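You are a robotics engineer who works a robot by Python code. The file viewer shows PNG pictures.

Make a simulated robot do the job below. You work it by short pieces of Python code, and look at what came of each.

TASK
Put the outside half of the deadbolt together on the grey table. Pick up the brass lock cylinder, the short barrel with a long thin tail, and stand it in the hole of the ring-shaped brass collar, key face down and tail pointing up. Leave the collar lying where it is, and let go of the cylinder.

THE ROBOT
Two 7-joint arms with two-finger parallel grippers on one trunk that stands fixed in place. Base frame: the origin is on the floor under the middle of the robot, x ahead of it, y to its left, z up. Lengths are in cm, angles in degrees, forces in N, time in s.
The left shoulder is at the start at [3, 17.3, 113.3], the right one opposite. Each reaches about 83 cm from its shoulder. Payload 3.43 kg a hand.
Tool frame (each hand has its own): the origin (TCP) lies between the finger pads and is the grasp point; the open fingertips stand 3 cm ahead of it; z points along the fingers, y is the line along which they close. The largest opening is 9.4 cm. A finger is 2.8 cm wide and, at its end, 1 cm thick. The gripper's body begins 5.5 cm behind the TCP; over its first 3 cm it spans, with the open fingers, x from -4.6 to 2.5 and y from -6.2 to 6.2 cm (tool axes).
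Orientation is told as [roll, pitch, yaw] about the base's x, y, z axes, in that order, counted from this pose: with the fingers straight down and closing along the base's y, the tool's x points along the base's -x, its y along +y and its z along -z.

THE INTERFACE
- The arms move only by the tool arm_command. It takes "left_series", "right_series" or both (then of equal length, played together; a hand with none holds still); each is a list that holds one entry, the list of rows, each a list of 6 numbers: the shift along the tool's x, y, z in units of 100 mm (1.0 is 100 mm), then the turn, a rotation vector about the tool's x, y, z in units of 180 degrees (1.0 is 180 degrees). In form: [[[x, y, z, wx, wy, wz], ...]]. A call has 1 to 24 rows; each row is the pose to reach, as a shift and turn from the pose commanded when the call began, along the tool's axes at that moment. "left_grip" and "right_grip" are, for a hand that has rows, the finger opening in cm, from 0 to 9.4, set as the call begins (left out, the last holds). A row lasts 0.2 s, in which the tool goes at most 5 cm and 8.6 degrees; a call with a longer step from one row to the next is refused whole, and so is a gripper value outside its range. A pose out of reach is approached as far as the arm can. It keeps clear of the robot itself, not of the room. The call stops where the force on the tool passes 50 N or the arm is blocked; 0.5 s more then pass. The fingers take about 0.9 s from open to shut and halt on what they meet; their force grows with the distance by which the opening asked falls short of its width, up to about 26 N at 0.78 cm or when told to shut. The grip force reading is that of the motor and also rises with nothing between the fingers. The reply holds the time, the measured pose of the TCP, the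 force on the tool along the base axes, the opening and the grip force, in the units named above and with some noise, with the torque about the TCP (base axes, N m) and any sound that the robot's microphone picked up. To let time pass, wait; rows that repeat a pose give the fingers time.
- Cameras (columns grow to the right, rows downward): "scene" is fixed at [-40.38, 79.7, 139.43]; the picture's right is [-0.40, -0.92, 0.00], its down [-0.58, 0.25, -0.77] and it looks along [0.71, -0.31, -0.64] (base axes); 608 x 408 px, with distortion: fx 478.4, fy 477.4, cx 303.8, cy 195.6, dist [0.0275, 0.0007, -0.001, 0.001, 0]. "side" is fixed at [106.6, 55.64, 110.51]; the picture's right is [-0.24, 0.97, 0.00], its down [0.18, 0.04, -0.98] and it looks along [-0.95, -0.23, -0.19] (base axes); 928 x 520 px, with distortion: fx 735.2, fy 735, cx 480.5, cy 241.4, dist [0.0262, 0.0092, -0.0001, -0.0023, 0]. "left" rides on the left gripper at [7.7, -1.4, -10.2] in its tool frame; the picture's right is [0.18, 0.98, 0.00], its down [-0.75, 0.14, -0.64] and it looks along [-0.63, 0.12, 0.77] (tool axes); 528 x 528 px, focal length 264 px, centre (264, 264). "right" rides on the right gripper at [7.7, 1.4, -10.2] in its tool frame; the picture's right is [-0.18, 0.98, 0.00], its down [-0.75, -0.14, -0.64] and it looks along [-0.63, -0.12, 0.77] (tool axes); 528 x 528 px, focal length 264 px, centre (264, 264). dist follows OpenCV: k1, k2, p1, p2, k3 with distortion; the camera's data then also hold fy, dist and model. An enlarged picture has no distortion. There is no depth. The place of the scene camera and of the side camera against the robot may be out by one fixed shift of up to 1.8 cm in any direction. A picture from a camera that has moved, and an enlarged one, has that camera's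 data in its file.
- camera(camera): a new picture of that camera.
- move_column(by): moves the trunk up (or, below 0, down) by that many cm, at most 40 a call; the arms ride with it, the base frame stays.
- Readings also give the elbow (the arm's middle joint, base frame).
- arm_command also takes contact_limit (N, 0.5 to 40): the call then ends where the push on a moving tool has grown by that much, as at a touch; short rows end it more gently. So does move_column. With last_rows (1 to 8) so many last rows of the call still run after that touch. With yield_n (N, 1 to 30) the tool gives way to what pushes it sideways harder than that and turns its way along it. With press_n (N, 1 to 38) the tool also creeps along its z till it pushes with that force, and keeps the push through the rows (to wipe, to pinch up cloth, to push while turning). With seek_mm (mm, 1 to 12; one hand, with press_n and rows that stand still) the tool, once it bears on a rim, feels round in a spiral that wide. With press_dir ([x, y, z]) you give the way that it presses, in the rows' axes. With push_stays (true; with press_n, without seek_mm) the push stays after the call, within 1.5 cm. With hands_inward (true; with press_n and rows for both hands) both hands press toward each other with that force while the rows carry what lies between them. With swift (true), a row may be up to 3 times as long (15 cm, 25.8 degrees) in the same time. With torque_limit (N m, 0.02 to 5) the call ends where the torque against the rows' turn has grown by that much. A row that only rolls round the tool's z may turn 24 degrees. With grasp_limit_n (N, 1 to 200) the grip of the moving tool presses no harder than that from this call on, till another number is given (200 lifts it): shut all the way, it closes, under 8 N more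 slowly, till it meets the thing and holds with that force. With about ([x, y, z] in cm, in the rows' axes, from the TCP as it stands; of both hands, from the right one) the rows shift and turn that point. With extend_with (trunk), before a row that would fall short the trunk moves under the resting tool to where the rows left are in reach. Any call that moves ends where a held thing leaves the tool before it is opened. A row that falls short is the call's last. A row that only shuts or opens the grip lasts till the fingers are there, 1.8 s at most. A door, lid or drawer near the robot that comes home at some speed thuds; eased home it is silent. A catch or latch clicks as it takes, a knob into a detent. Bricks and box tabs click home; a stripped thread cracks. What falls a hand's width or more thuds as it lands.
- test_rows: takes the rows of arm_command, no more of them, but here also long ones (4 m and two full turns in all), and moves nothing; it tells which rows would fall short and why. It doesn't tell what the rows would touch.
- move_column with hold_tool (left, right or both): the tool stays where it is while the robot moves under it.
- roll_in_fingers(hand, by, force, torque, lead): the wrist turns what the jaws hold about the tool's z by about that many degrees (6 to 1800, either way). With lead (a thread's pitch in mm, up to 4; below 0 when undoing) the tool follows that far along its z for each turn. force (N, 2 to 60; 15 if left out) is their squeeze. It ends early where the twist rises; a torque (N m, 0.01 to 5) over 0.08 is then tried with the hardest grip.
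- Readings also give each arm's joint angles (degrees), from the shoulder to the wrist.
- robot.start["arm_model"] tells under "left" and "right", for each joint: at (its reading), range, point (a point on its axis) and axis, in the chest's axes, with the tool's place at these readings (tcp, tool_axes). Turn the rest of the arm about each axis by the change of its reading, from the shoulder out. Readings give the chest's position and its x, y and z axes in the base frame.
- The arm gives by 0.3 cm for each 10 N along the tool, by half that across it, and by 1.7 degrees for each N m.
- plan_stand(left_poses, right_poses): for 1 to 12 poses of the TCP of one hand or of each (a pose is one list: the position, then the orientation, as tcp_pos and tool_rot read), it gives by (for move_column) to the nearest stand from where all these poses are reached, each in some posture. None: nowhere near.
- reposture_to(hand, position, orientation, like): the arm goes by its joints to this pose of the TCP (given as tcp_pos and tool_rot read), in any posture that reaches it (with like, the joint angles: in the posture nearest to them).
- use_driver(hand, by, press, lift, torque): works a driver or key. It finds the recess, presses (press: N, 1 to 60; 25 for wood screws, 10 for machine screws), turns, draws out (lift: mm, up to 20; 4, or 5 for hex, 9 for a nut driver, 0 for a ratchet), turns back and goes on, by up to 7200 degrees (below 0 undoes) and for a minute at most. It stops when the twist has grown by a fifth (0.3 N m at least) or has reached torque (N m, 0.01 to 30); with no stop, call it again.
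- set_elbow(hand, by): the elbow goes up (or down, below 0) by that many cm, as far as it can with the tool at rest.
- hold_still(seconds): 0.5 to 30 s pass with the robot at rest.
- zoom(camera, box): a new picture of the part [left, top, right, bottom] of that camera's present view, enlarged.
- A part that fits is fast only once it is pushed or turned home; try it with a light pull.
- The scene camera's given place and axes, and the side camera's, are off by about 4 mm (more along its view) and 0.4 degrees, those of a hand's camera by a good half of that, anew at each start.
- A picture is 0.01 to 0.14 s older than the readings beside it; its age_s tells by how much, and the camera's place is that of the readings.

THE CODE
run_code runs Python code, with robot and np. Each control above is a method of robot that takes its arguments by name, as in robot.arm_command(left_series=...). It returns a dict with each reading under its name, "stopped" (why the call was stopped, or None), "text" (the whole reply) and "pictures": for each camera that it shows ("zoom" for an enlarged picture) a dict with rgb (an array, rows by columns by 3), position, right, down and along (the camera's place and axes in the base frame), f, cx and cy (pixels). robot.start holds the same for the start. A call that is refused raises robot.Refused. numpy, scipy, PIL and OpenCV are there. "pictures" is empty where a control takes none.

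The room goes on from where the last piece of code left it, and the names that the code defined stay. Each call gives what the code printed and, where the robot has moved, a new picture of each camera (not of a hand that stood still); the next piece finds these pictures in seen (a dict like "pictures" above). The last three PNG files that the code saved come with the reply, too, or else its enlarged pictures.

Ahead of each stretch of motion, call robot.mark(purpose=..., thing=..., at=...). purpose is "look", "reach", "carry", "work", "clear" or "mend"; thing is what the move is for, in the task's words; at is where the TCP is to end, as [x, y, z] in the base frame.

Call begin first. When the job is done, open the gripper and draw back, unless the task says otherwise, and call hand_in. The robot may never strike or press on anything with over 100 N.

Request:
begin()

```text
The code runs in /workdir/runs/start0.
time: 0.0
left_tcp_pos: [14.64, 52.69, 107.07]
left_tool_rot: [0.0, 0.0, 0.0]
left_wrist_force: [0.1, -0.2, -0.6]
left_torque: [-0.02, -0.02, 0.0]
left_gripper_width: 9.41
left_finger_force: 0.0
left_joint angles: [59.2, -3.8, -7.8, 113.9, -10.4, 51.8, -61.9]
left_elbow: [3.72, 29.6, 143.3]
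right_tcp_pos: [46.95, 5.85, 99.05]
right_tool_rot: [0.0, 0.0, 0.0]
right_wrist_force: [0.8, -0.4, 1.1]
right_torque: [-0.02, -0.03, 0.02]
right_gripper_width: 9.38
right_finger_force: 0.1
right_joint angles: [-35.6, 51.6, -10.9, 86.4, -11.5, 52.7, 35.9]
right_elbow: [25.59, -8.87, 134.74]
trunk travel left (down, up): [-25.0, 16.0]
chest position: [0.1, -0.09, 113.29]
chest axes: [[1.0, 0.0, 0.0], [0.0, 1.0, 0.0], [0.0, 0.0, 1.0]]
at 0 s; pictures: scene, right, left, side
```

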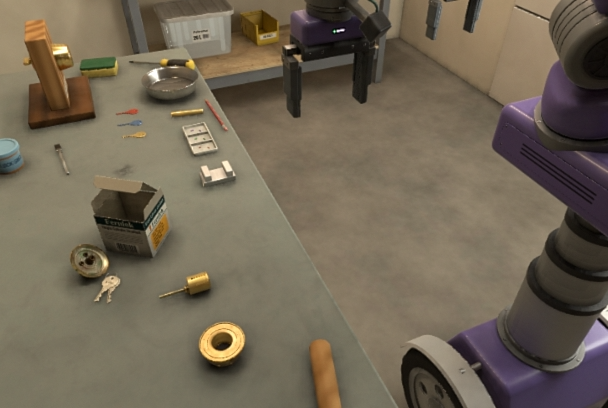

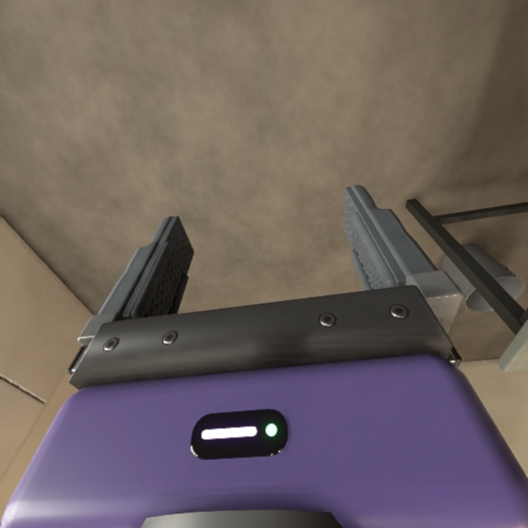

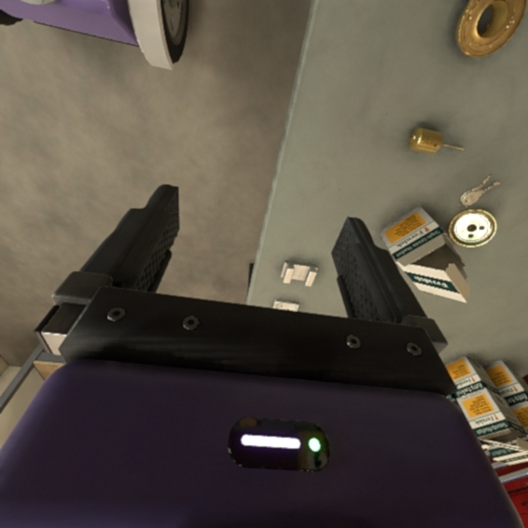

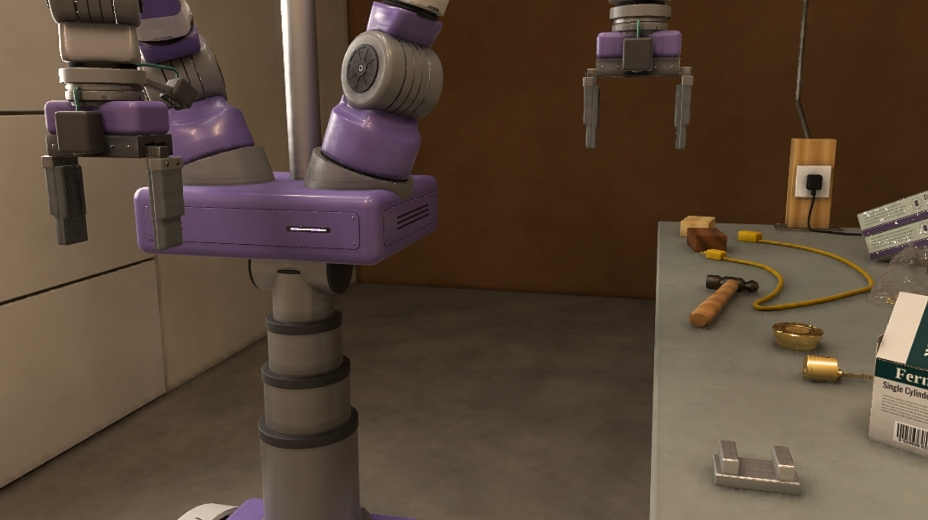

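```python
from PIL import Image
import cv2
print(robot.start.keys())
for k,v in robot.start['pictures'].items():
    print(k,{a:(b if a!='rgb' else b.shape) for a,b in v.items()})
print(robot.start['arm_model'])
Z={}
def zoom(cam,box,name):
    r=robot.zoom(camera=cam,box=box)
    p=r['pictures']['zoom']
    Z[name]=p
    Image.fromarray(p['rgb']).save(name+'.png')
    print(name,{a:(b if a!='rgb' else b.shape) for a,b in p.items()})
    return p
zoom('scene',[150,255,260,375],'sc1')
zoom('side',[755,305,885,400],'sd1')
zoom('left',[400,0,528,170],'lf1')
```

```text
dict_keys(['stopped', 'text', 'time', 'left_tcp_pos', 'left_tool_rot', 'left_wrist_force', 'left_torque', 'left_gripper_width', 'left_finger_force', 'left_joint angles', 'left_elbow', 'right_tcp_pos', 'right_tool_rot', 'right_wrist_force', 'right_torque', 'right_gripper_width', 'right_finger_force', 'right_joint angles', 'right_elbow', 'trunk travel left (down, up)', 'chest position', 'chest axes', 'pictures', 'arm_model'])
scene {'position': array([-40.38,  79.7 , 139.43]), 'right': array([-0.3976, -0.9176,  0.    ]), 'down': array([-0.5832,  0.2527, -0.772 ]), 'along': array([ 0.7084, -0.3069, -0.6356]), 'f': 478.4, 'cx': 303.8, 'cy': 195.6, 'fy': 477.4, 'dist': array([ 0.0275,  0.0007, -0.001 ,  0.001 ,  0.    ]), 'model': 'radial', 'age_s': 0.087, 'rgb': (408, 608, 3)}
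right {'position': array([ 39.52,   7.3 , 109.15]), 'right': array([1.843e-01, 9.829e-01, 5.000e-04]), 'down': array([ 0.7535, -0.1417,  0.6419]), 'along': array([ 0.631 , -0.1179, -0.7668]), 'f': 264.5, 'cx': 264.0, 'cy': 264.0, 'age_s': 0.013, 'rgb': (528, 528, 3)}
left {'position': array([  7.18,  51.11, 117.15]), 'right': array([-1.840e-01,  9.829e-01,  1.000e-04]), 'down': array([0.7532, 0.1409, 0.6426]), 'along': array([ 0.6316,  0.1182, -0.7662]), 'f': 264.5, 'cx': 264.0, 'cy': 264.0, 'age_s': 0.031, 'rgb': (528, 528, 3)}
side {'position': array([106.6 ,  55.64, 110.51]), 'right': array([-0.2356,  0.9719,  0.    ]), 'down': array([ 0.1814,  0.044 , -0.9824]), 'along': array([-0.9548, -0.2315, -0.1866]), 'f': 735.2, 'cx': 480.5, 'cy': 241.4, 'fy': 735.0, 'dist': array([ 0.0262,  0.0092, -0.0001, -0.0023,  0.    ]), 'model': 'radial', 'age_s': 0.061, 'rgb': (520, 928, 3)}
{'left': {'at': [59.22, -3.82, -7.83, 113.9, -10.45, 51.75, -61.95], 'range': [[-129.0, 129.0], [-84.0, 118.0], [-147.0, 147.0], [2.0, 147.0], [-164.0, 164.0], [-115.0, 115.0], [-172.0, 172.0]], 'point': [[3.0, 11.92, -14.85], [3.0, 17.34, 0.0], [2.67, 20.13, 9.26], [3.28, 29.78, 29.95], [7.24, 38.59, 26.8], [14.72, 52.62, 14.27], [14.72, 52.62, 7.27]], 'axis': [[0.0, 0.3429, 0.9394], [-0.8591, 0.4808, -0.1755], [0.0341, -0.2883, -0.9569], [-0.9207, 0.3635, -0.1423], [-0.3693, -0.6931, 0.619], [-0.8825, 0.4703, 0.0], [0.0, -0.0001, 1.0]], 'slides': [False, False, False, False, False, False, False], 'tcp': [14.72, 52.62, -6.23], 'tool_axes': [[-1.0, 0.0, 0.0], [0.0, 1.0, 0.0001], [0.0, 0.0001, -1.0]]}, 'right': {'at': [-35.64, 51.61, -10.86, 86.35, -11.48, 52.73, 35.91], 'range': [[-129.0, 129.0], [-84.0, 118.0], [-147.0, 147.0], [2.0, 147.0], [-164.0, 164.0], [-115.0, 115.0], [-172.0, 172.0]], 'point':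 [[3.0, -11.92, -14.85], [3.0, -17.34, 0.0], [9.16, -15.25, 7.16], [25.69, -8.77, 21.54], [33.95, -3.66, 18.54], [46.99, 5.79, 6.29], [46.99, 5.79, -0.71]], 'axis': [[0.0, 0.3429, -0.9394], [-0.5827, 0.7634, 0.2787], [0.637, 0.2161, 0.7399], [-0.4772, 0.8644, 0.1583], [0.6447, 0.4668, -0.6054], [-0.5865, 0.81, 0.0], [0.0002, 0.0001, -1.0]], 'slides': [False, False, False, False, False, False, False], 'tcp': [47.0, 5.79, -14.21], 'tool_axes': [[-1.0, 0.0001, -0.0002], [0.0001, 1.0, 0.0001], [0.0002, 0.0001, -1.0]]}}
sc1 {'position': array([-40.38,  79.7 , 139.43]), 'right': array([-0.3976, -0.9176,  0.    ]), 'down': array([-0.5832,  0.2527, -0.772 ]), 'along': array([ 0.7084, -0.3069, -0.6356]), 'f': 1635.5, 'cx': 641.1, 'cy': -203.3, 'age_s': 0.087, 'rgb': (410, 608, 3)}
sd1 {'position': array([106.6 ,  55.64, 110.51]), 'right': array([-0.2356,  0.9719,  0.    ]), 'down': array([ 0.1814,  0.044 , -0.9824]), 'along': array([-0.9548, -0.2315, -0.1866]), 'f': 4015.6, 'cx': -1382.9, 'cy': -345.4, 'age_s': 0.061, 'rgb': (518, 928, 3)}
lf1 {'position': array([  7.18,  51.11, 117.15]), 'right': array([-1.840e-01,  9.829e-01,  1.000e-04]), 'down': array([0.7532, 0.1409, 0.6426]), 'along': array([ 0.6316,  0.1182, -0.7662]), 'f': 821.7, 'cx': -292.0, 'cy': 820.0, 'age_s': 0.031, 'rgb': (528, 528, 3)}
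at 0 s; pictures: sc1.png, sd1.png, lf1.png
```

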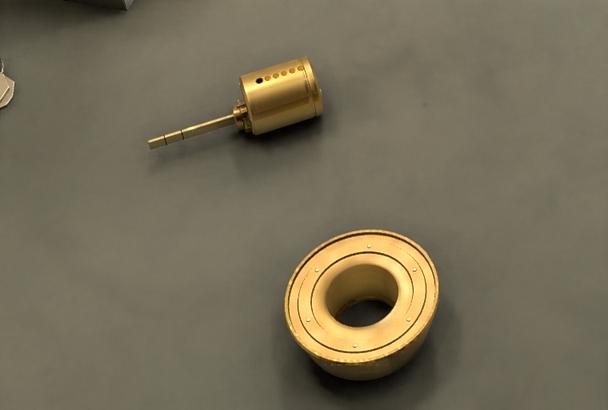

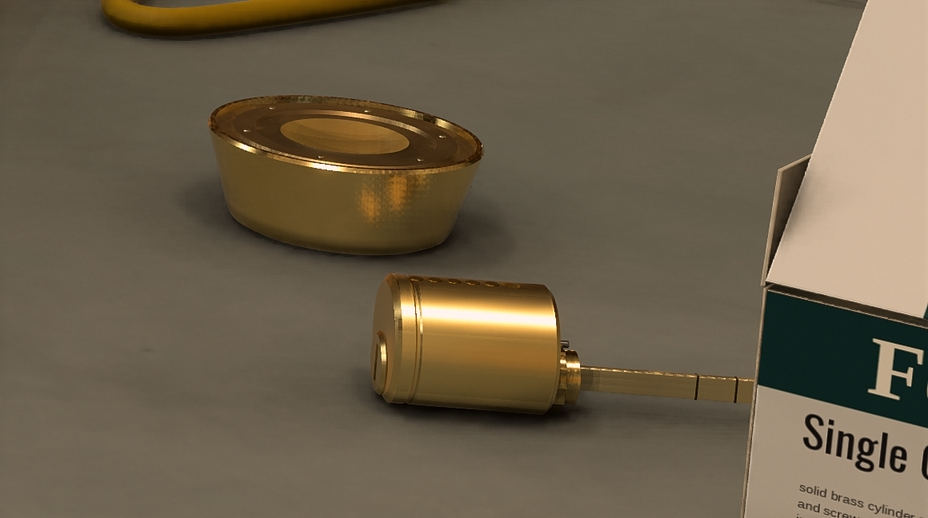

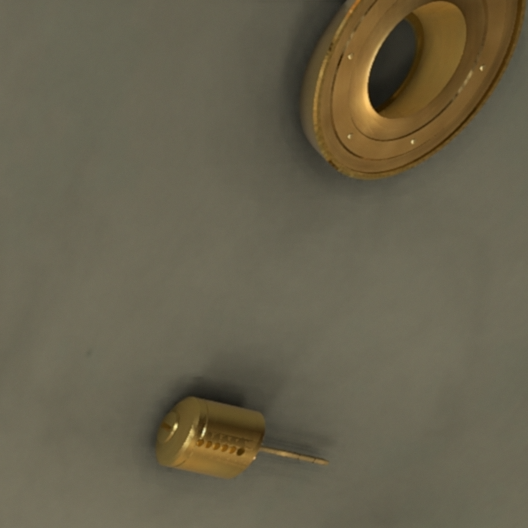

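```python
zoom('scene',[152,255,222,315],'sc2')
zoom('scene',[188,312,258,377],'sc3')
zoom('left',[396,102,484,190],'lf2')
```

```text
sc2 {'position': array([-40.38,  79.7 , 139.43]), 'right': array([-0.3976, -0.9176,  0.    ]), 'down': array([-0.5832,  0.2527, -0.772 ]), 'along': array([ 0.7084, -0.3069, -0.6356]), 'f': 3264.2, 'cx': 1099.5, 'cy': -405.7, 'age_s': 0.087, 'rgb': (410, 608, 3)}
sc3 {'position': array([-40.38,  79.7 , 139.43]), 'right': array([-0.3976, -0.9176,  0.    ]), 'down': array([-0.5832,  0.2527, -0.772 ]), 'along': array([ 0.7084, -0.3069, -0.6356]), 'f': 3024.7, 'cx': 813.7, 'cy': -736.5, 'age_s': 0.087, 'rgb': (410, 608, 3)}
lf2 {'position': array([  7.18,  51.11, 117.15]), 'right': array([-1.840e-01,  9.829e-01,  1.000e-04]), 'down': array([0.7532, 0.1409, 0.6426]), 'along': array([ 0.6316,  0.1182, -0.7662]), 'f': 1587.3, 'cx': -792.0, 'cy': 972.0, 'age_s': 0.031, 'rgb': (528, 528, 3)}
at 0 s; pictures: sc2.png, sc3.png, lf2.png
```

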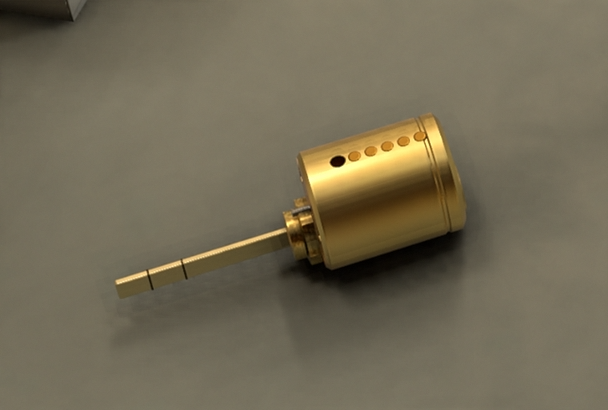

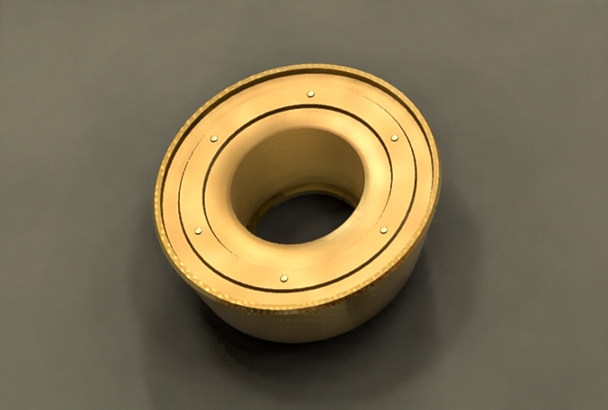

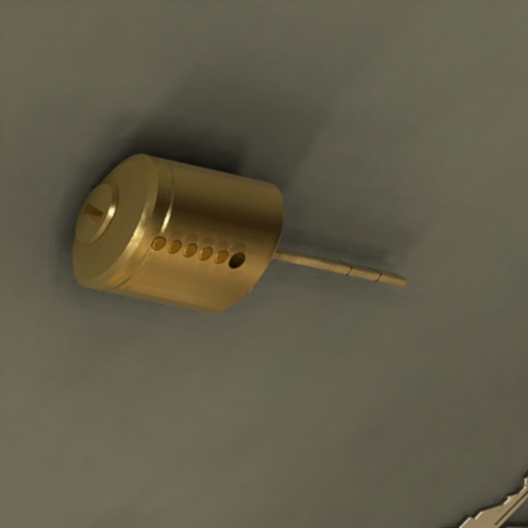

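```python
zoom('left',[440,0,528,88],'lf3')
zoom('side',[745,310,900,397],'sd2')
zoom('scene',[0,150,400,408],'sc4')
```

```text
lf3 {'position': array([  7.18,  51.11, 117.15]), 'right': array([-1.840e-01,  9.829e-01,  1.000e-04]), 'down': array([0.7532, 0.1409, 0.6426]), 'along': array([ 0.6316,  0.1182, -0.7662]), 'f': 1587.3, 'cx': -1056.0, 'cy': 1584.0, 'age_s': 0.031, 'rgb': (528, 528, 3)}
sd2 {'position': array([106.6 ,  55.64, 110.51]), 'right': array([-0.2356,  0.9719,  0.    ]), 'down': array([ 0.1814,  0.044 , -0.9824]), 'along': array([-0.9548, -0.2315, -0.1866]), 'f': 4384.6, 'cx': -1566.9, 'cy': -406.8, 'age_s': 0.061, 'rgb': (518, 928, 3)}
sc4 {'position': array([-40.38,  79.7 , 139.43]), 'right': array([-0.3976, -0.9176,  0.    ]), 'down': array([-0.5832,  0.2527, -0.772 ]), 'along': array([ 0.7084, -0.3069, -0.6356]), 'f': 732.9, 'cx': 460.9, 'cy': 82.5, 'age_s': 0.087, 'rgb': (410, 608, 3)}
at 0 s; pictures: lf3.png, sd2.png, sc4.png
```

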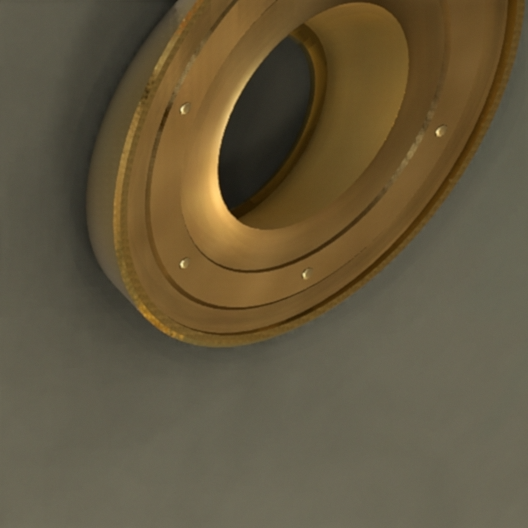

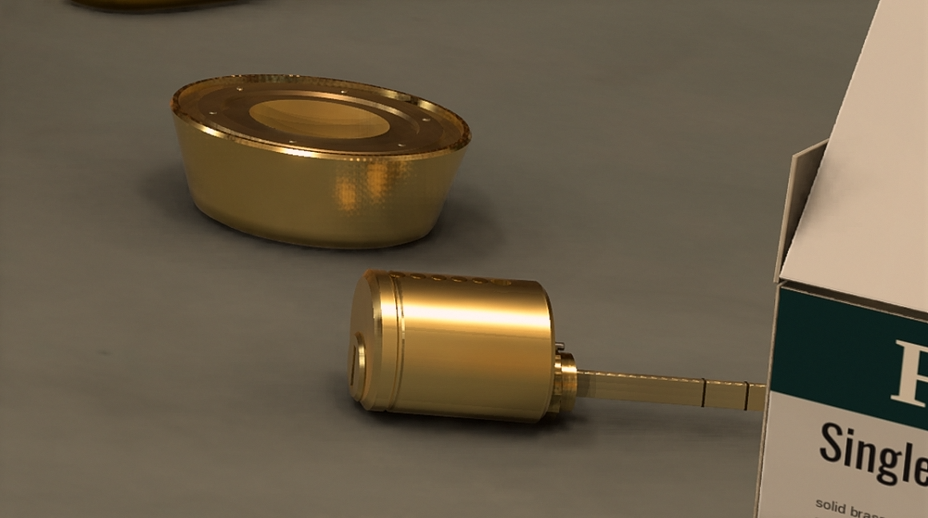

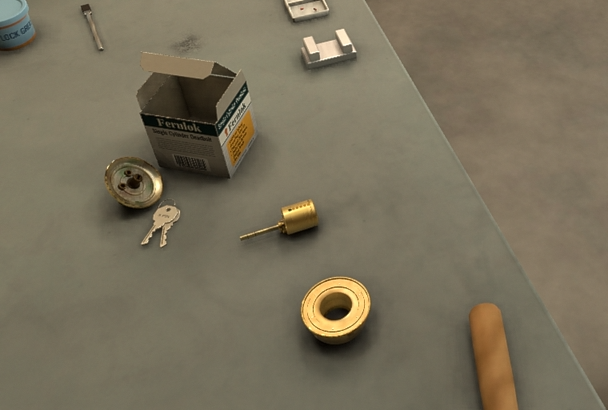

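```python
def ray(p,uv):
    d=p['along']+p['right']*(uv[0]-p['cx'])/p['f']+p['down']*(uv[1]-p['cy'])/p.get('fy',p['f'])
    return np.array(p['position'],float), d/np.linalg.norm(d)
def proj(p,X):
    X=np.atleast_2d(X)-p['position']
    z=X@p['along']
    return np.c_[p['cx']+p['f']*(X@p['right'])/z, p['cy']+p.get('fy',p['f'])*(X@p['down'])/z]
def tri(obs):
    A=np.zeros((3,3));b=np.zeros(3);rs=[]
    for n,uv in obs:
        o,d=ray(Z[n],uv);M=np.eye(3)-np.outer(d,d);A+=M;b+=M@o;rs.append((o,M))
    X=np.linalg.solve(A,b)
    return X.round(2),[round(float(np.linalg.norm(M@(X-o))),2) for o,M in rs]
def onz(n,uv,z):
    o,d=ray(Z[n],uv);return o+d*(z-o[2])/d[2]
print('dot',tri([('sc2',(338,161)),('lf2',(237,260))]),tri([('sc2',(338,161)),('lf2',(237,260)),('sd2',(500,283))]),tri([('lf2',(237,260)),('sd2',(500,283))]))
print('pin1',tri([('sc2',(420,136)),('lf2',(158,243))]))
print('tip',tri([('sc2',(117,288)),('lf2',(407,282))]))
print('groove',tri([('sc2',(184,268)),('lf2',(350,270))]),tri([('sc2',(184,268)),('lf2',(350,270)),('sd2',(704,393))]))
scr=[(311,93),(394,138),(383,230),(284,278),(198,230),(214,138)]
lfr=[(184,107),(184,263),(307,273),(441,131)]
sdr=[(239,89),(344,91),(425,120),(401,146),(291,142),(213,113)]
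for z in (82,):
    print([onz('sc3',u,z).round(2) for u in scr]);print([onz('lf3',u,z).round(2) for u in lfr]);print([onz('sd2',u,z).round(2) for u in sdr])
```

```text
dot (array([13.5 , 75.78, 79.91]), [0.23, 0.23]) (array([13.59, 76.08, 79.83]), [0.24, 0.44, 0.5]) (array([13.43, 76.26, 79.63]), [0.43, 0.43])
pin1 (array([13.48, 73.81, 79.94]), [0.22, 0.22])
tip (array([13.53, 81.33, 77.92]), [0.23, 0.23])
groove (array([13.51, 79.78, 77.95]), [0.2, 0.2]) (array([13.63, 80.1 , 77.83]), [0.25, 0.39, 0.48])
[array([ 1.27, 73.93, 82.  ]), array([-0.59, 72.58, 82.  ]), array([-2.71, 73.48, 82.  ]), array([-2.99, 75.75, 82.  ]), array([-1.13, 77.14, 82.  ]), array([ 0.99, 76.23, 82.  ])]
[array([ 1.69, 70.56, 82.  ]), array([ 3.42, 71.88, 82.  ]), array([ 3.16, 74.04, 82.  ]), array([ 1.17, 74.89, 82.  ])]
[array([ 7.83, 72.28, 82.  ]), array([ 7.45, 74.49, 82.  ]), array([ 9.27, 75.79, 82.  ]), array([11.31, 74.95, 82.  ]), array([11.56, 72.75, 82.  ]), array([ 9.81, 71.47, 82.  ])]
at 0 s; pictures: none, as the robot has not moved
```

```python
zoom('side',[540,0,740,160],'sdL')
zoom('side',[0,0,230,260],'sdR')
zoom('scene',[260,0,410,125],'scL')
for phi in (-10,-5,0,3,5,8,12,20,30):
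    from scipy.spatial.transform import Rotation as Ro
    out=[]
    for yaw in (-90,90):
        R=Ro.from_euler('x',-phi,degrees=True)*Ro.from_euler('z',yaw,degrees=True)
        e=R.as_euler('xyz',degrees=True)
        d=R.apply([0,0,-1])
        T=np.array([13.5,76.8,77.4]); P=T-3*d
        r=robot.plan_stand(left_poses=[list(map(float,P))+list(map(float,e))])
        out.append((d.round(2),r['text'][:150]))
    print(phi,out)
```

```text
sdL {'position': array([106.6 ,  55.64, 110.51]), 'right': array([-0.2356,  0.9719,  0.    ]), 'down': array([ 0.1814,  0.044 , -0.9824]), 'along': array([-0.9548, -0.2315, -0.1866]), 'f': 2389.4, 'cx': -53.9, 'cy': 782.4, 'age_s': 0.061, 'rgb': (518, 928, 3)}
sdR {'position': array([106.6 ,  55.64, 110.51]), 'right': array([-0.2356,  0.9719,  0.    ]), 'down': array([ 0.1814,  0.044 , -0.9824]), 'along': array([-0.9548, -0.2315, -0.1866]), 'f': 1476.6, 'cx': 1000.5, 'cy': 481.0, 'age_s': 0.061, 'rgb': (518, 928, 3)}
scL {'position': array([-40.38,  79.7 , 139.43]), 'right': array([-0.3976, -0.9176,  0.    ]), 'down': array([-0.5832,  0.2527, -0.772 ]), 'along': array([ 0.7084, -0.3069, -0.6356]), 'f': 1576.2, 'cx': 201.6, 'cy': 641.9, 'age_s': 0.087, 'rgb': (410, 608, 3)}
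-10 [(array([-0.  ,  0.17, -0.98]), 'by: -10.0'), (array([ 0.  ,  0.17, -0.98]), 'by: -10.0')]
-5 [(array([ 0.  ,  0.09, -1.  ]), 'by: -10.0'), (array([ 0.  ,  0.09, -1.  ]), 'by: -10.0')]
0 [(array([ 0.,  0., -1.]), 'by: None'), (array([ 0.,  0., -1.]), 'by: None')]
3 [(array([ 0.  , -0.05, -1.  ]), 'by: None'), (array([ 0.  , -0.05, -1.  ]), 'by: None')]
5 [(array([ 0.  , -0.09, -1.  ]), 'by: None'), (array([ 0.  , -0.09, -1.  ]), 'by: None')]
8 [(array([ 0.  , -0.14, -0.99]), 'by: None'), (array([-0.  , -0.14, -0.99]), 'by: None')]
12 [(array([ 0.  , -0.21, -0.98]), 'by: None'), (array([ 0.  , -0.21, -0.98]), 'by: None')]
20 [(array([-0.  , -0.34, -0.94]), 'by: None'), (array([ 0.  , -0.34, -0.94]), 'by: None')]
30 [(array([ 0.  , -0.5 , -0.87]), 'by: None'), (array([ 0.  , -0.5 , -0.87]), 'by: None')]
at 0 s; pictures: scene, side, sdL.png, sdR.png, scL.png
```

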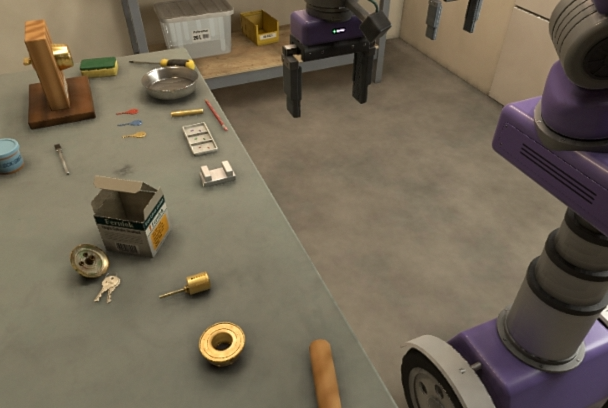

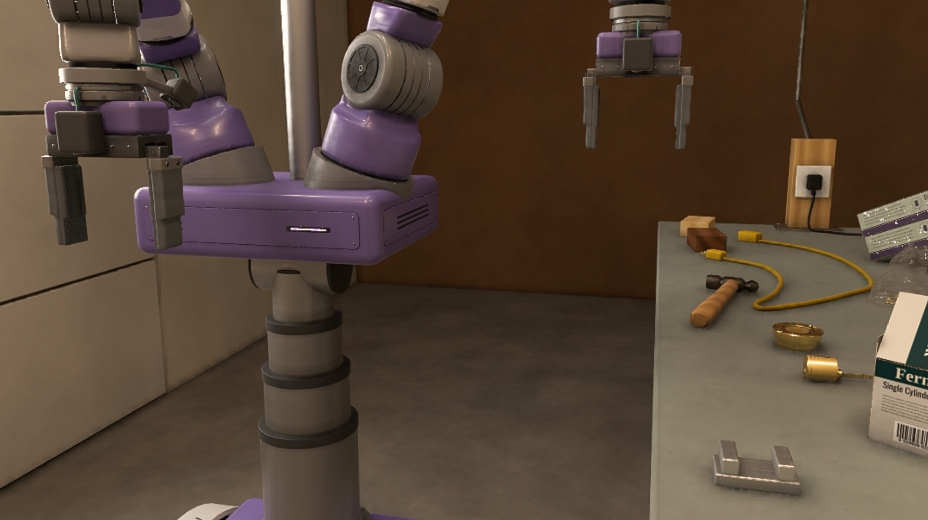

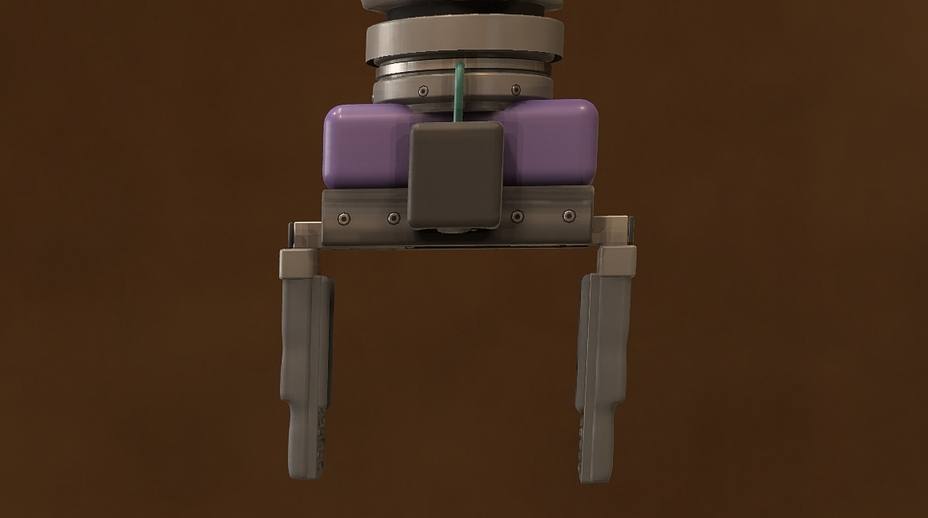

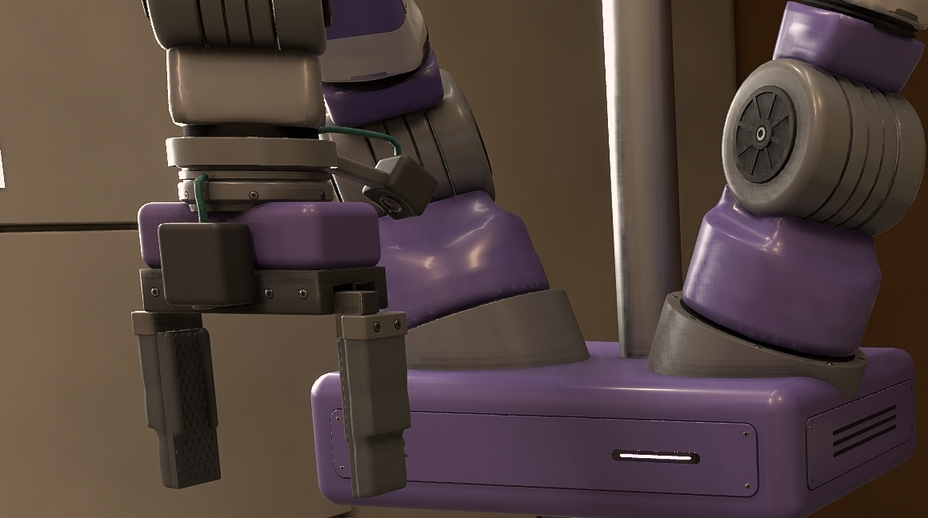

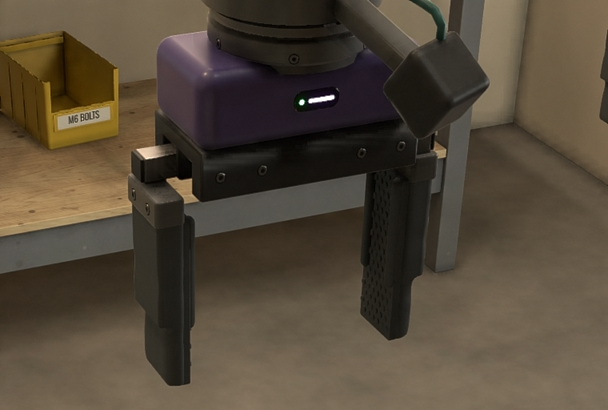

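```python
from scipy.optimize import least_squares
R0=np.diag([-1.,1,-1])
def Rt(rot): return Ro.from_euler('xyz',rot,degrees=True).as_matrix()@R0
def rotof(R): return Ro.from_matrix(R@R0).as_euler('xyz',degrees=True)
AM=robot.start['arm_model']['left']
def fk(q,chest=(0,0,113.29)):
    R=np.eye(3);t=np.zeros(3);pts=[]
    for i in range(7):
        a=np.array(AM['axis'][i]);a=a/np.linalg.norm(a);p=np.array(AM['point'][i])
        pts.append(R@p+t+chest)
        Ri=Ro.from_rotvec(a*np.radians(q[i]-AM['at'][i])).as_matrix()
        t=R@(p-Ri@p)+t;R=R@Ri
    return R@np.array(AM['tcp'])+t+chest, R@np.array(AM['tool_axes']).T, np.array(pts)
print(fk(AM['at']))
for e in (2,10,13,20,25,30,35,40,50):
    q=list(AM['at']);q[3]=e;_,_,p=fk(q);print(e,np.linalg.norm(p[5]-p[1]).round(2))
def row(P0,Rr0,P,R):
    return [float(v) for v in np.r_[Rr0.T@(np.array(P)-P0)/10, Ro.from_matrix(Rr0.T@R).as_rotvec()/np.pi]]
P0=np.array(robot.start['left_tcp_pos']);Rr0=Rt(robot.start['left_tool_rot'])
for yaw in (-90,90):
  for y in (74,75,76,77,78):
    R=Rt([0,0,yaw])
    r=robot.test_rows(left_series=[[row(P0,Rr0,[13.5,y,90],R),row(P0,Rr0,[13.5,y,80.4],R)]])
    print(yaw,y,r['text'], robot.plan_stand(left_poses=[[13.5,y,80.4,0,0,yaw]])['text'])
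```

```text
(array([ 14.72,  52.62, 107.06]), array([[-1.e+00,  0.e+00,  0.e+00],
       [ 0.e+00,  1.e+00,  1.e-04],
       [ 0.e+00,  1.e-04, -1.e+00]]), array([[  3.  ,  11.92,  98.44],
       [  3.  ,  17.34, 113.29],
       [  2.67,  20.13, 122.55],
       [  3.28,  29.78, 143.24],
       [  7.24,  38.59, 140.09],
       [ 14.72,  52.62, 127.56],
       [ 14.72,  52.62, 120.56]]))
2 62.11
10 62.38
13 62.41
20 62.29
25 62.07
30 61.73
35 61.27
40 60.7
50 59.2
-90 74 every row is in reach by: -10.0
-90 75 every row is in reach by: -10.0
-90 76 every row is in reach by: None
-90 77 every row is in reach by: None
-90 78 left hand would fall short: row 2 (row 2: the arm is stretched; short by 1.1 cm and 0.0 degrees; the last pose is in reach with the trunk moved by -5.0 cm; with extend_with the robot looks for a place from which the rows are in reach) by: None
90 74 every row is in reach by: -10.0
90 75 every row is in reach by: -10.0
90 76 every row is in reach by: None
90 77 every row is in reach by: None
90 78 left hand would fall short: row 2 (row 2: the arm is stretched; short by 0.9 cm and 0.0 degrees; the last pose is in reach with the trunk moved by -5.0 cm; with extend_with the robot looks for a place from which the rows are in reach) by: None
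at 0 s; pictures: scene, side
```

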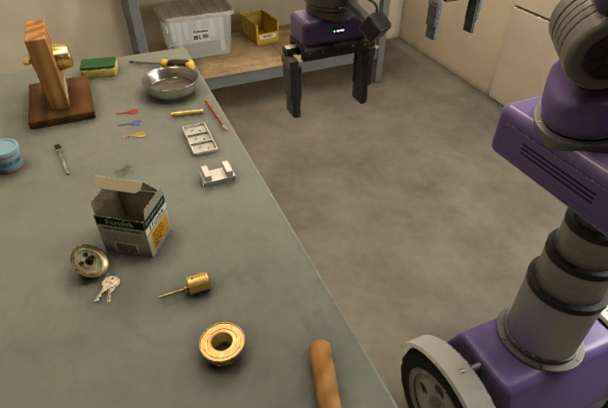

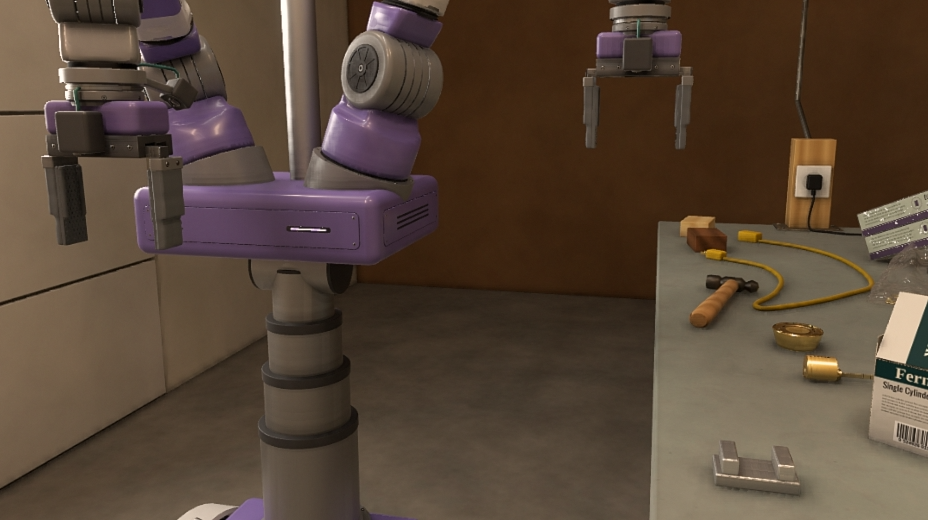

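```python
Z['L0']=robot.start['pictures']['left']; Z['R0']=robot.start['pictures']['right']
camof={'sc':'scene','sd':'side','lf':'left','L0':'left','R0':'right'}
PL=np.array(robot.start['left_tcp_pos']);PR=np.array(robot.start['right_tcp_pos'])
def adj(p,dp,dr):
    Rm=Ro.from_rotvec(np.radians(dr)).as_matrix();q=dict(p)
    q['position']=p['position']+dp
    for k in('right','down','along'):q[k]=Rm@p[k]
    return q
def circ(c,n,r,N=720):
    n=np.array(n,float);n/=np.linalg.norm(n);a=np.cross(n,[1,0,0.01]);a/=np.linalg.norm(a);b=np.cross(n,a)
    t=np.linspace(0,2*np.pi,N)[:,None];return np.array(c)+r*(np.cos(t)*a+np.sin(t)*b)
def pdist(poly,uv):
    A=poly[:-1];B=poly[1:];d=B-A;t=np.clip(((uv-A)*d).sum(1)/(d*d).sum(1),0,1);Q=A+t[:,None]*d
    dd=np.linalg.norm(Q-uv,axis=1);i=dd.argmin();return dd[i]*np.sign(d[i,0]*(uv-A[i])[1]-d[i,1]*(uv-A[i])[0])
names=['sh','scp','scr','sdp','sdr','lp','lr','scw','hex','rim','hole','bot','dot','pin','tip','gr','fw']
x0=dict(sh=[0,0,0],scp=[0,0,0],scr=[0,0,0],sdp=[0,0,0],sdr=[0,0,0],lp=[0,0,0],lr=[0,0,0],scw=[1.7,2.2,4.0,-6.5],hex=[1,74.5,79.1,2.4,0.],rim=[3.2,79.3],hole=[1.5,78.9],bot=[2.7,77],dot=[13.5,75.8,79.9],pin=[13.5,73.8,79.9],tip=[13.5,81.3,77.9],gr=[13.5,79.8,77.9],fw=[1.1])
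def unpack(x):
    o={};i=0
    for n in names:o[n]=x[i:i+len(x0[n])];i+=len(x0[n])
    return o
def cam(o,n):
    c=camof[n[:2]]
    if c=='scene':return adj(Z[n],o['sh']+o['scp'],o['scr'])
    if c=='side':return adj(Z[n],o['sh']+o['sdp'],o['sdr'])
    return adj(Z[n],o['lp'],o['lr'])
def res(x,verbose=False):
    o=unpack(x);r=[]
    r+=list(o['sh']/1.0)+list(o['scp']/.3)+list(o['sdp']/.3)+list(o['scr']/.3)+list(o['sdr']/.3)+list(o['lp']/.15)+list(o['lr']/.17)
    def pt(n,X,uv,s=1.5):
        e=(proj(cam(o,n),X)[0]-uv);r.extend(e/s)
        if verbose:print(n,uv,e.round(1))
    def cv(n,C,uvs,s=1.5):
        P=proj(cam(o,n),C);e=[pdist(P,np.array(u,float)) for u in uvs];r.extend(np.array(e)/s)
        if verbose:print(n,'curve',np.round(e,1))
    sx,y1,y2,sz=o['scw']
    for y,uv in zip((y2,y1,-y1,-y2),[(221,178),(263,170),(362,153),(402,146)]):pt('scL',PL+R0@[sx,y,sz],uv,2)
    for y,uv in zip((-y2,-y1,y1,y2),[(115,315),(190,323),(353,342),(414,349)]):pt('L0',PL+R0@[sx,y,sz],uv,2)
    for y,uv in zip((-y2,-y1,y1,y2),[(344,218),(394,218),(517,217),(570,216)]):pt('sdL',PL+R0@[-sx,y,sz],uv,2)
    for y,uv in zip((-y2,y1,y2),[(156,292),(269,293),(303,293)]):pt('sdR',PR+R0@[-sx,y,sz],uv,2)
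    w=o['fw'][0]
    pt('scL',PL+R0@[w,4.7,3],(189,384),3);pt('scL',PL+R0@[w,-4.7,3],(388,340),3);pt('scL',PL+R0@[-w,-4.7,3],(361,316),3)
    pt('sdL',PL+R0@[w,-4.7,3],(323,477),3);pt('sdL',PL+R0@[-w,4.7,3],(587,484),4)
    pt('sdR',PR+R0@[-w,-4.7,3],(180,488),3);pt('sdR',PR+R0@[w,-4.7,3],(220,478),3)
    cx,cy,zr,rr,ph=o['hex']
    H=lambda k:np.array([cx+rr*np.cos(ph+np.radians(-23.5-60*k)),cy+rr*np.sin(ph+np.radians(-23.5-60*k)),zr])
    for k,uv in enumerate(scr):pt('sc3',H(k),uv)
    for k,uv in zip((1,0,5,4),lfr):pt('lf3',H(k),uv)
    for k,uv in zip((2,3,4,5,0,1),sdr):pt('sd2',H(k),uv)
    C=circ([cx,cy,o['rim'][1]],[0,0,1],o['rim'][0])
    cv('sc3',C,[(310,63),(441,165),(154,205),(215,97),(405,92)])
    cv('sd2',C,[(171,105),(472,135),(260,74),(400,92)])
    cv('lf3',C,[(113,225),(215,347),(420,232),(510,82)])
    C=circ([cx,cy,o['hole'][1]],[0,0,1],o['hole'][0])
    cv('sc3',C,[(300,127),(365,177),(230,194),(288,244),(345,222),(255,146)])
    cv('sd2',C,[(248,112),(390,126),(300,100),(330,137)])
    cv('lf3',C,[(218,175),(275,230),(409,65),(360,2),(365,170)])
    C=circ([cx,cy,o['bot'][1]],[0,0,1],o['bot'][0])
    cv('sc3',C,[(290,343),(340,334),(245,333),(385,305)]);cv('sd2',C,[(340,248),(250,236),(400,244),(205,216),(432,232)]);cv('lf3',C,[(86,205),(97,140),(95,255)])
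    pt('sc2',o['dot'],(338,161));pt('lf2',o['dot'],(237,260));pt('sd2',o['dot'],(500,283),3)
    pt('sc2',o['pin'],(420,136));pt('lf2',o['pin'],(158,243));pt('sd2',o['pin'],(399,275),4)
    pt('sc2',o['tip'],(117,288),3);pt('lf2',o['tip'],(407,282),3)
    pt('sc2',o['gr'],(184,268),2);pt('lf2',o['gr'],(350,270),2);pt('sd2',o['gr'],(704,393),2)
    return np.array(r)
s=least_squares(res,np.concatenate([x0[n] for n in names]),loss='soft_l1',f_scale=2)
O=unpack(s.x);res(s.x,True)
sd=unpack(np.sqrt(np.diag(np.linalg.inv(s.jac.T@s.jac))))
for n in names:print(n,O[n].round(2),sd[n].round(2))
```

```text
scL (221, 178) [-0.4  0. ]
scL (263, 170) [-0.2  0.5]
scL (362, 153) [-0.8  0. ]
scL (402, 146) [-1.1 -0. ]
L0 (115, 315) [-0.7 -0.4]
L0 (190, 323) [0.  0.3]
L0 (353, 342) [0.8 0.2]
L0 (414, 349) [1.1 0.2]
sdL (344, 218) [1.  0.4]
sdL (394, 218) [ 0.9 -0.1]
sdL (517, 217) [ 0.2 -0.4]
sdL (570, 216) [-1.1  0.1]
sdR (156, 292) [ 0.1 -0.4]
sdR (269, 293) [0.2 0.5]
sdR (303, 293) [0.3 1.1]
scL (189, 384) [ 3.6 -0.1]
scL (388, 340) [0.5 0.9]
scL (361, 316) [1.5 0.2]
sdL (323, 477) [ 0.6 -2.7]
sdL (587, 484) [-8.8 -2.1]
sdR (180, 488) [-0.2 -0.5]
sdR (220, 478) [-1.8  0.2]
sc3 (311, 93) [-0.   0.6]
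sc3 (394, 138) [ 0.7 -0.3]
sc3 (383, 230) [ 0.5 -0.2]
sc3 (284, 278) [-0.2  0.1]
sc3 (198, 230) [0.1 0.3]
sc3 (214, 138) [0.2 0.2]
lf3 (184, 107) [1.1 1. ]
lf3 (184, 263) [0.4 0. ]
lf3 (307, 273) [-0.2  0.5]
lf3 (441, 131) [-0.3 -0.2]
sd2 (239, 89) [ 0.8 -0.5]
sd2 (344, 91) [0.6 1. ]
sd2 (425, 120) [0.9 0.1]
sd2 (401, 146) [-0.  -0.2]
sd2 (291, 142) [0.8 0. ]
sd2 (213, 113) [-1.  -0.1]
sc3 curve [-0.4 -0.3 -1.5 -1.9  0.7]
sd2 curve [-0.7  0.3  1.   0.8]
lf3 curve [ 1.8 -0.  -0.7  0.9]
sc3 curve [ 0.4 -0.2  0.4  0.1  0.4 -0.3]
sd2 curve [ 0.5  0.5 -1.  -0.9]
lf3 curve [-0.7  0.7 -0.2 -0.4 -0.1]
sc3 curve [ 0.3 -0.4  0.9 -1.4]
sd2 curve [-0.2  2.  -1.4  0.7  2.1]
lf3 curve [-0.7 -2.   0.7]
sc2 (338, 161) [0.4 0.2]
lf2 (237, 260) [0.4 0.5]
sd2 (500, 283) [-0.6  0.4]
sc2 (420, 136) [0.5 0.3]
lf2 (158, 243) [0.8 0.8]
sd2 (399, 275) [-3.1  1.7]
sc2 (117, 288) [-0.9 -0.8]
lf2 (407, 282) [-0.6 -1.1]
sc2 (184, 268) [-1.8  0.1]
lf2 (350, 270) [-2.6 -1.3]
sd2 (704, 393) [ 0.5 -1.2]
sh [-0.18  0.12 -0.99] [0.24 0.25 0.27]
scp [ 0.08  0.12 -0.1 ] [0.26 0.26 0.25]
scr [0.14 0.19 0.31] [0.16 0.18 0.14]
sdp [-0.09 -0.11  0.02] [0.25 0.26 0.24]
sdr [0.   0.01 0.01] [0.09 0.13 0.13]
lp [-0.34  0.26  0.36] [0.11 0.03 0.08]
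lr [-0.14 -0.    0.07] [0.1  0.14 0.14]
scw [ 2.25  2.14  3.91 -6.39] [0.09 0.03 0.03 0.06]
hex [4.400e-01 7.526e+01 7.846e+01 2.400e+00 1.000e-02] [0.14 0.09 0.08 0.01 0.  ]
rim [ 3.25 78.47] [0.01 0.09]
hole [ 1.52 78.41] [0.01 0.08]
bot [ 2.58 76.12] [0.02 0.09]
dot [13.19 76.6  78.92] [0.12 0.09 0.09]
pin [13.2  74.63 78.9 ] [0.12 0.09 0.09]
tip [13.17 82.15 77.02] [0.14 0.12 0.14]
gr [13.19 80.62 76.94] [0.13 0.1  0.09]
fw [1.24] [0.09]
at 0 s; pictures: none, as the robot has not moved
```

```python
zoom('side',[35,145,195,255],'sdF')
zoom('scene',[275,50,380,122],'scF')
def resc(x):
    r=[];cx,cz,y0,y1,R,yaw=x
    ax=np.array([np.sin(yaw),np.cos(yaw),0]);c=np.array([cx,76,cz])
    def line(n,uvs):
        p=cam(O,n)
        for uv in uvs:
            o,d=ray(p,uv);nn=np.cross(d,ax);nn/=np.linalg.norm(nn);r.append((abs((c-o)@nn)-R)/0.02)
    line('sc2',[(320,147),(370,132),(405,122),(345,266),(400,250),(440,236)])
    line('sd2',[(420,273),(480,277),(530,280),(410,414),(470,418),(530,421)])
    line('lf2',[(190,165),(230,174),(265,182),(130,297),(170,304),(205,310)])
    def cv(n,y,rad,uvs):
        P=proj(cam(O,n),circ(c+ax*(y-76),ax,rad));r.extend([pdist(P,np.array(u,float))/1.5 for u in uvs])
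    cv('sc2',y1,R-0.03,[(303,172),(312,205),(322,245)])
    cv('sd2',y1,R-0.03,[(553,320),(554,360)])
    cv('lf2',y1,R-0.03,[(283,220),(262,275),(240,298)])
    cv('lf2',y0,R-0.12,[(158,185),(143,230),(112,268),(76,250)])
    cv('sd2',y0,R-0.12,[(373,310),(372,360),(351,320)])
    return r
s2=least_squares(resc,[13.2,77.5,74.1,77.4,1.45,0]);print(s2.x.round(3),np.round(s2.fun,1))
def onz2(n,uv,z):
    o,d=ray(cam(O,n),uv);return (o+d*(z-o[2])/d[2]).round(2)
print('hammer',[onz2('sc4',u,77.5) for u in [(485,304),(470,320),(502,320),(482,405),(516,405)]])
print('edge',[onz2('sc4',u,76.1) for u in [(366,2),(480,205),(600,395)]],[onz2('L0',u,76.1) for u in [(317,2),(275,180)]])
print('box',[onz2('sc4',u,76.1) for u in [(231,178),(257,147),(160,168)]],[onz2('sc4',u,83) for u in [(219,123),(249,93),(140,114)]])
```

```text
sdF {'position': array([106.6 ,  55.64, 110.51]), 'right': array([-0.2356,  0.9719,  0.    ]), 'down': array([ 0.1814,  0.044 , -0.9824]), 'along': array([-0.9548, -0.2315, -0.1866]), 'f': 3485.6, 'cx': 2176.5, 'cy': 454.0, 'age_s': 0.061, 'rgb': (518, 928, 3)}
scF {'position': array([-40.38,  79.7 , 139.43]), 'right': array([-0.3976, -0.9176,  0.    ]), 'down': array([-0.5832,  0.2527, -0.772 ]), 'along': array([ 0.7084, -0.3069, -0.6356]), 'f': 2729.6, 'cx': 169.0, 'cy': 829.6, 'age_s': 0.087, 'rgb': (410, 608, 3)}
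[1.3162e+01 7.7501e+01 7.4117e+01 7.7403e+01 1.4330e+00 9.0000e-03] [-0.6 -0.5 -1.   0.6  1.7 -0.1 -0.1  0.5  1.4  1.2  0.2 -1.9 -1.3 -1.
 -0.8  2.5  0.5 -1.3 -0.4 -0.8 -0.1 -2.  -1.9  2.2  0.8  1.2 -2.9 -1.3
  0.7  0.5  1.1  1.5 -0.5]
hammer [array([-4.34, 62.09, 77.5 ]), array([-5.35, 64.09, 77.5 ]), array([-6.53, 61.34, 77.5 ]), array([-13.2 ,  66.41,  77.5 ]), array([-14.34,  63.76,  77.5 ])]
edge [array([52.  , 56.35, 76.1 ]), array([ 8.15, 56.95, 76.1 ]), array([-15.83,  56.2 ,  76.1 ])] [array([ 2.37, 56.45, 76.1 ]), array([23.25, 56.17, 76.1 ])]
box [array([23.1 , 81.61, 76.1 ]), array([26.99, 77.87, 76.1 ]), array([27.96, 88.96, 76.1 ])] [array([24.95, 81.24, 83.  ]), array([28.8 , 77.22, 83.  ]), array([29.96, 89.17, 83.  ])]
at 0 s; pictures: sdF.png, scF.png
```

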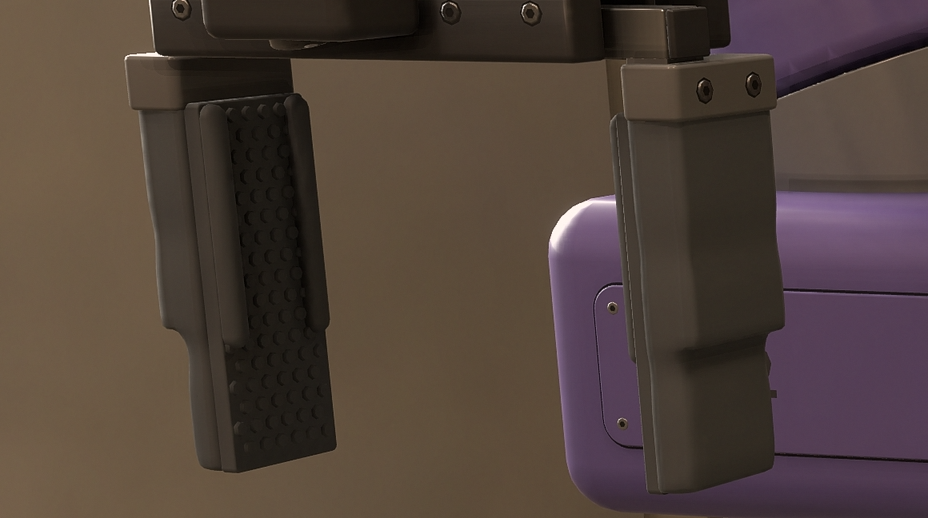

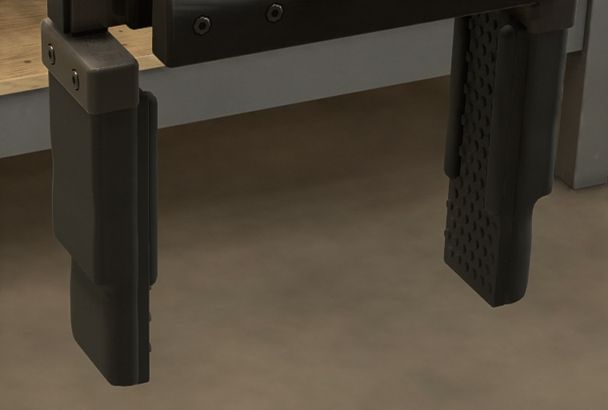

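```python
def onplane(n,uv,P,nrm):
    o,d=ray(cam(O,n),uv);return o+d*((P-o)@nrm)/(d@nrm)
for uv in [(238,472),(336,449),(228,350),(327,335)]:print((onplane('sdF',uv,PR+[0,-4.7,0],np.array([0,1,0]))-PR).round(2))
for uv in [(444,262),(495,306)]:print((onplane('scF',uv,PL+[0,-4.7,0],np.array([0,1,0]))-PL).round(2))
lo=np.array(AM['range'])[:,0];hi=np.array(AM['range'])[:,1]
def ik(P,R,q0,ch):
    def f(q):
        p,r,_=fk(q,ch);return np.r_[(p-P)*10,Ro.from_matrix(r@R.T).as_rotvec()*300,(q-q0)*0.01]
    s=least_squares(f,np.clip(q0,lo+2.01,hi-2.01),bounds=(lo+2,hi-2));return s.x,np.abs(s.fun[:6]).max()
from scipy.spatial.transform import Slerp
def interp(Pa,Ra,Pb,Rb,n):
    S=Slerp([0,1],Ro.from_matrix([Ra,Rb]));return [(np.array(Pa)+(np.array(Pb)-Pa)*t,S(t).as_matrix()) for t in np.linspace(0,1,n+1)[1:]]
def Rw(pitch,yaw): # pitch: 0 = straight down, 90 = level, pointing +y ; camera on the +y / upper side
    return (Ro.from_euler('z',yaw,degrees=True)*Ro.from_euler('x',pitch,degrees=True)).as_matrix()@Rt([0,0,-90])
ch=(0,0,103.3)
for yawp in (0,10,20,30):
    q=np.array(AM['at'],float);W=[(P0-[0,0,10],Rr0),([13.2,77,86],Rw(0,0)),([13.2,77.7,79.5],Rw(0,0)),([12,76,86],Rw(10,0))]
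    R=Rw(87,yawp);W+=[(np.array([.45,75.25,85])-2*R[:,2],R),(np.array([.45,75.25,80.6])-2*R[:,2],R)]
    for a,b in zip(W[:-1],W[1:]):
        m=0
        for P,R in interp(*a,*b,8):q,e=ik(P,R,q,ch);m=max(m,e)
        print(yawp,q.round(0),round(m,2),fk(q,ch)[2][[3,5]].round(1).tolist())
```

```text
[ 1.28 -4.7  -3.04]
[-1.4  -4.7  -3.06]
[ 1.21 -4.7  -0.55]
[-1.47 -4.7  -0.65]
[ 1.45 -4.7  -3.  ]
[-1.34 -4.7  -2.88]
0 [  81.   48.    3.   41.   -7.   72. -168.] 0.0 [[7.5, 48.2, 112.3], [13.2, 77.0, 106.5]]
0 [  81.   57.    3.   35.   -7.   69. -168.] 0.0 [[7.7, 49.2, 107.4], [13.2, 77.7, 100.0]]
0 [  81.   36.    2.   66.   -8.   49. -166.] 0.0 [[6.5, 45.7, 118.6], [12.0, 72.4, 106.2]]
0 [  74.   44.  -24.  115.    3.  -83. -164.] 0.0 [[8.5, 47.3, 114.5], [0.5, 52.8, 86.2]]
0 [  75.   52.  -23.  110.    5.  -86. -163.] 0.0 [[8.6, 48.5, 110.3], [0.5, 52.8, 81.8]]
10 [  81.   48.    3.   41.   -7.   72. -168.] 0.0 [[7.5, 48.2, 112.3], [13.2, 77.0, 106.5]]
10 [  81.   57.    3.   35.   -7.   69. -168.] 0.0 [[7.7, 49.2, 107.4], [13.2, 77.7, 100.0]]
10 [  81.   36.    2.   66.   -8.   49. -166.] 0.0 [[6.5, 45.7, 118.6], [12.0, 72.4, 106.2]]
10 [  47.   58.  -54.  114. -154.   70.   35.] 2.78 [[20.3, 44.0, 109.8], [4.4, 53.1, 86.2]]
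10 [  50.   65.  -50.  109. -150.   72.   35.] 0.0 [[20.2, 44.7, 105.8], [4.4, 53.1, 81.8]]
20 [  81.   48.    3.   41.   -7.   72. -168.] 0.0 [[7.5, 48.2, 112.3], [13.2, 77.0, 106.5]]
20 [  81.   57.    3.   35.   -7.   69. -168.] 0.0 [[7.7, 49.2, 107.4], [13.2, 77.7, 100.0]]
20 [  81.   36.    2.   66.   -8.   49. -166.] 0.0 [[6.5, 45.7, 118.6], [12.0, 72.4, 106.2]]
20 [  83.   42.    0.  111. -153.   82.   -5.] 0.03 [[6.0, 47.3, 115.3], [8.1, 54.1, 86.2]]
20 [  83.   50.    0.  106. -153.   84.   -4.] 0.0 [[6.2, 48.6, 111.2], [8.1, 54.1, 81.8]]
30 [  81.   48.    3.   41.   -7.   72. -168.] 0.0 [[7.5, 48.2, 112.3], [13.2, 77.0, 106.5]]
30 [  81.   57.    3.   35.   -7.   69. -168.] 0.0 [[7.7, 49.2, 107.4], [13.2, 77.7, 100.0]]
30 [  81.   36.    2.   66.   -8.   49. -166.] 0.0 [[6.5, 45.7, 118.6], [12.0, 72.4, 106.2]]
30 [  28.   95.  -89.  106.   53.  -19. -126.] 0.0 [[29.8, 33.3, 94.4], [11.7, 55.8, 86.2]]
30 [  30.  105.  -91.  101.   64.  -14. -128.] 0.0 [[28.3, 32.0, 89.2], [11.7, 55.8, 81.8]]
at 0 s; pictures: none, as the robot has not moved
```

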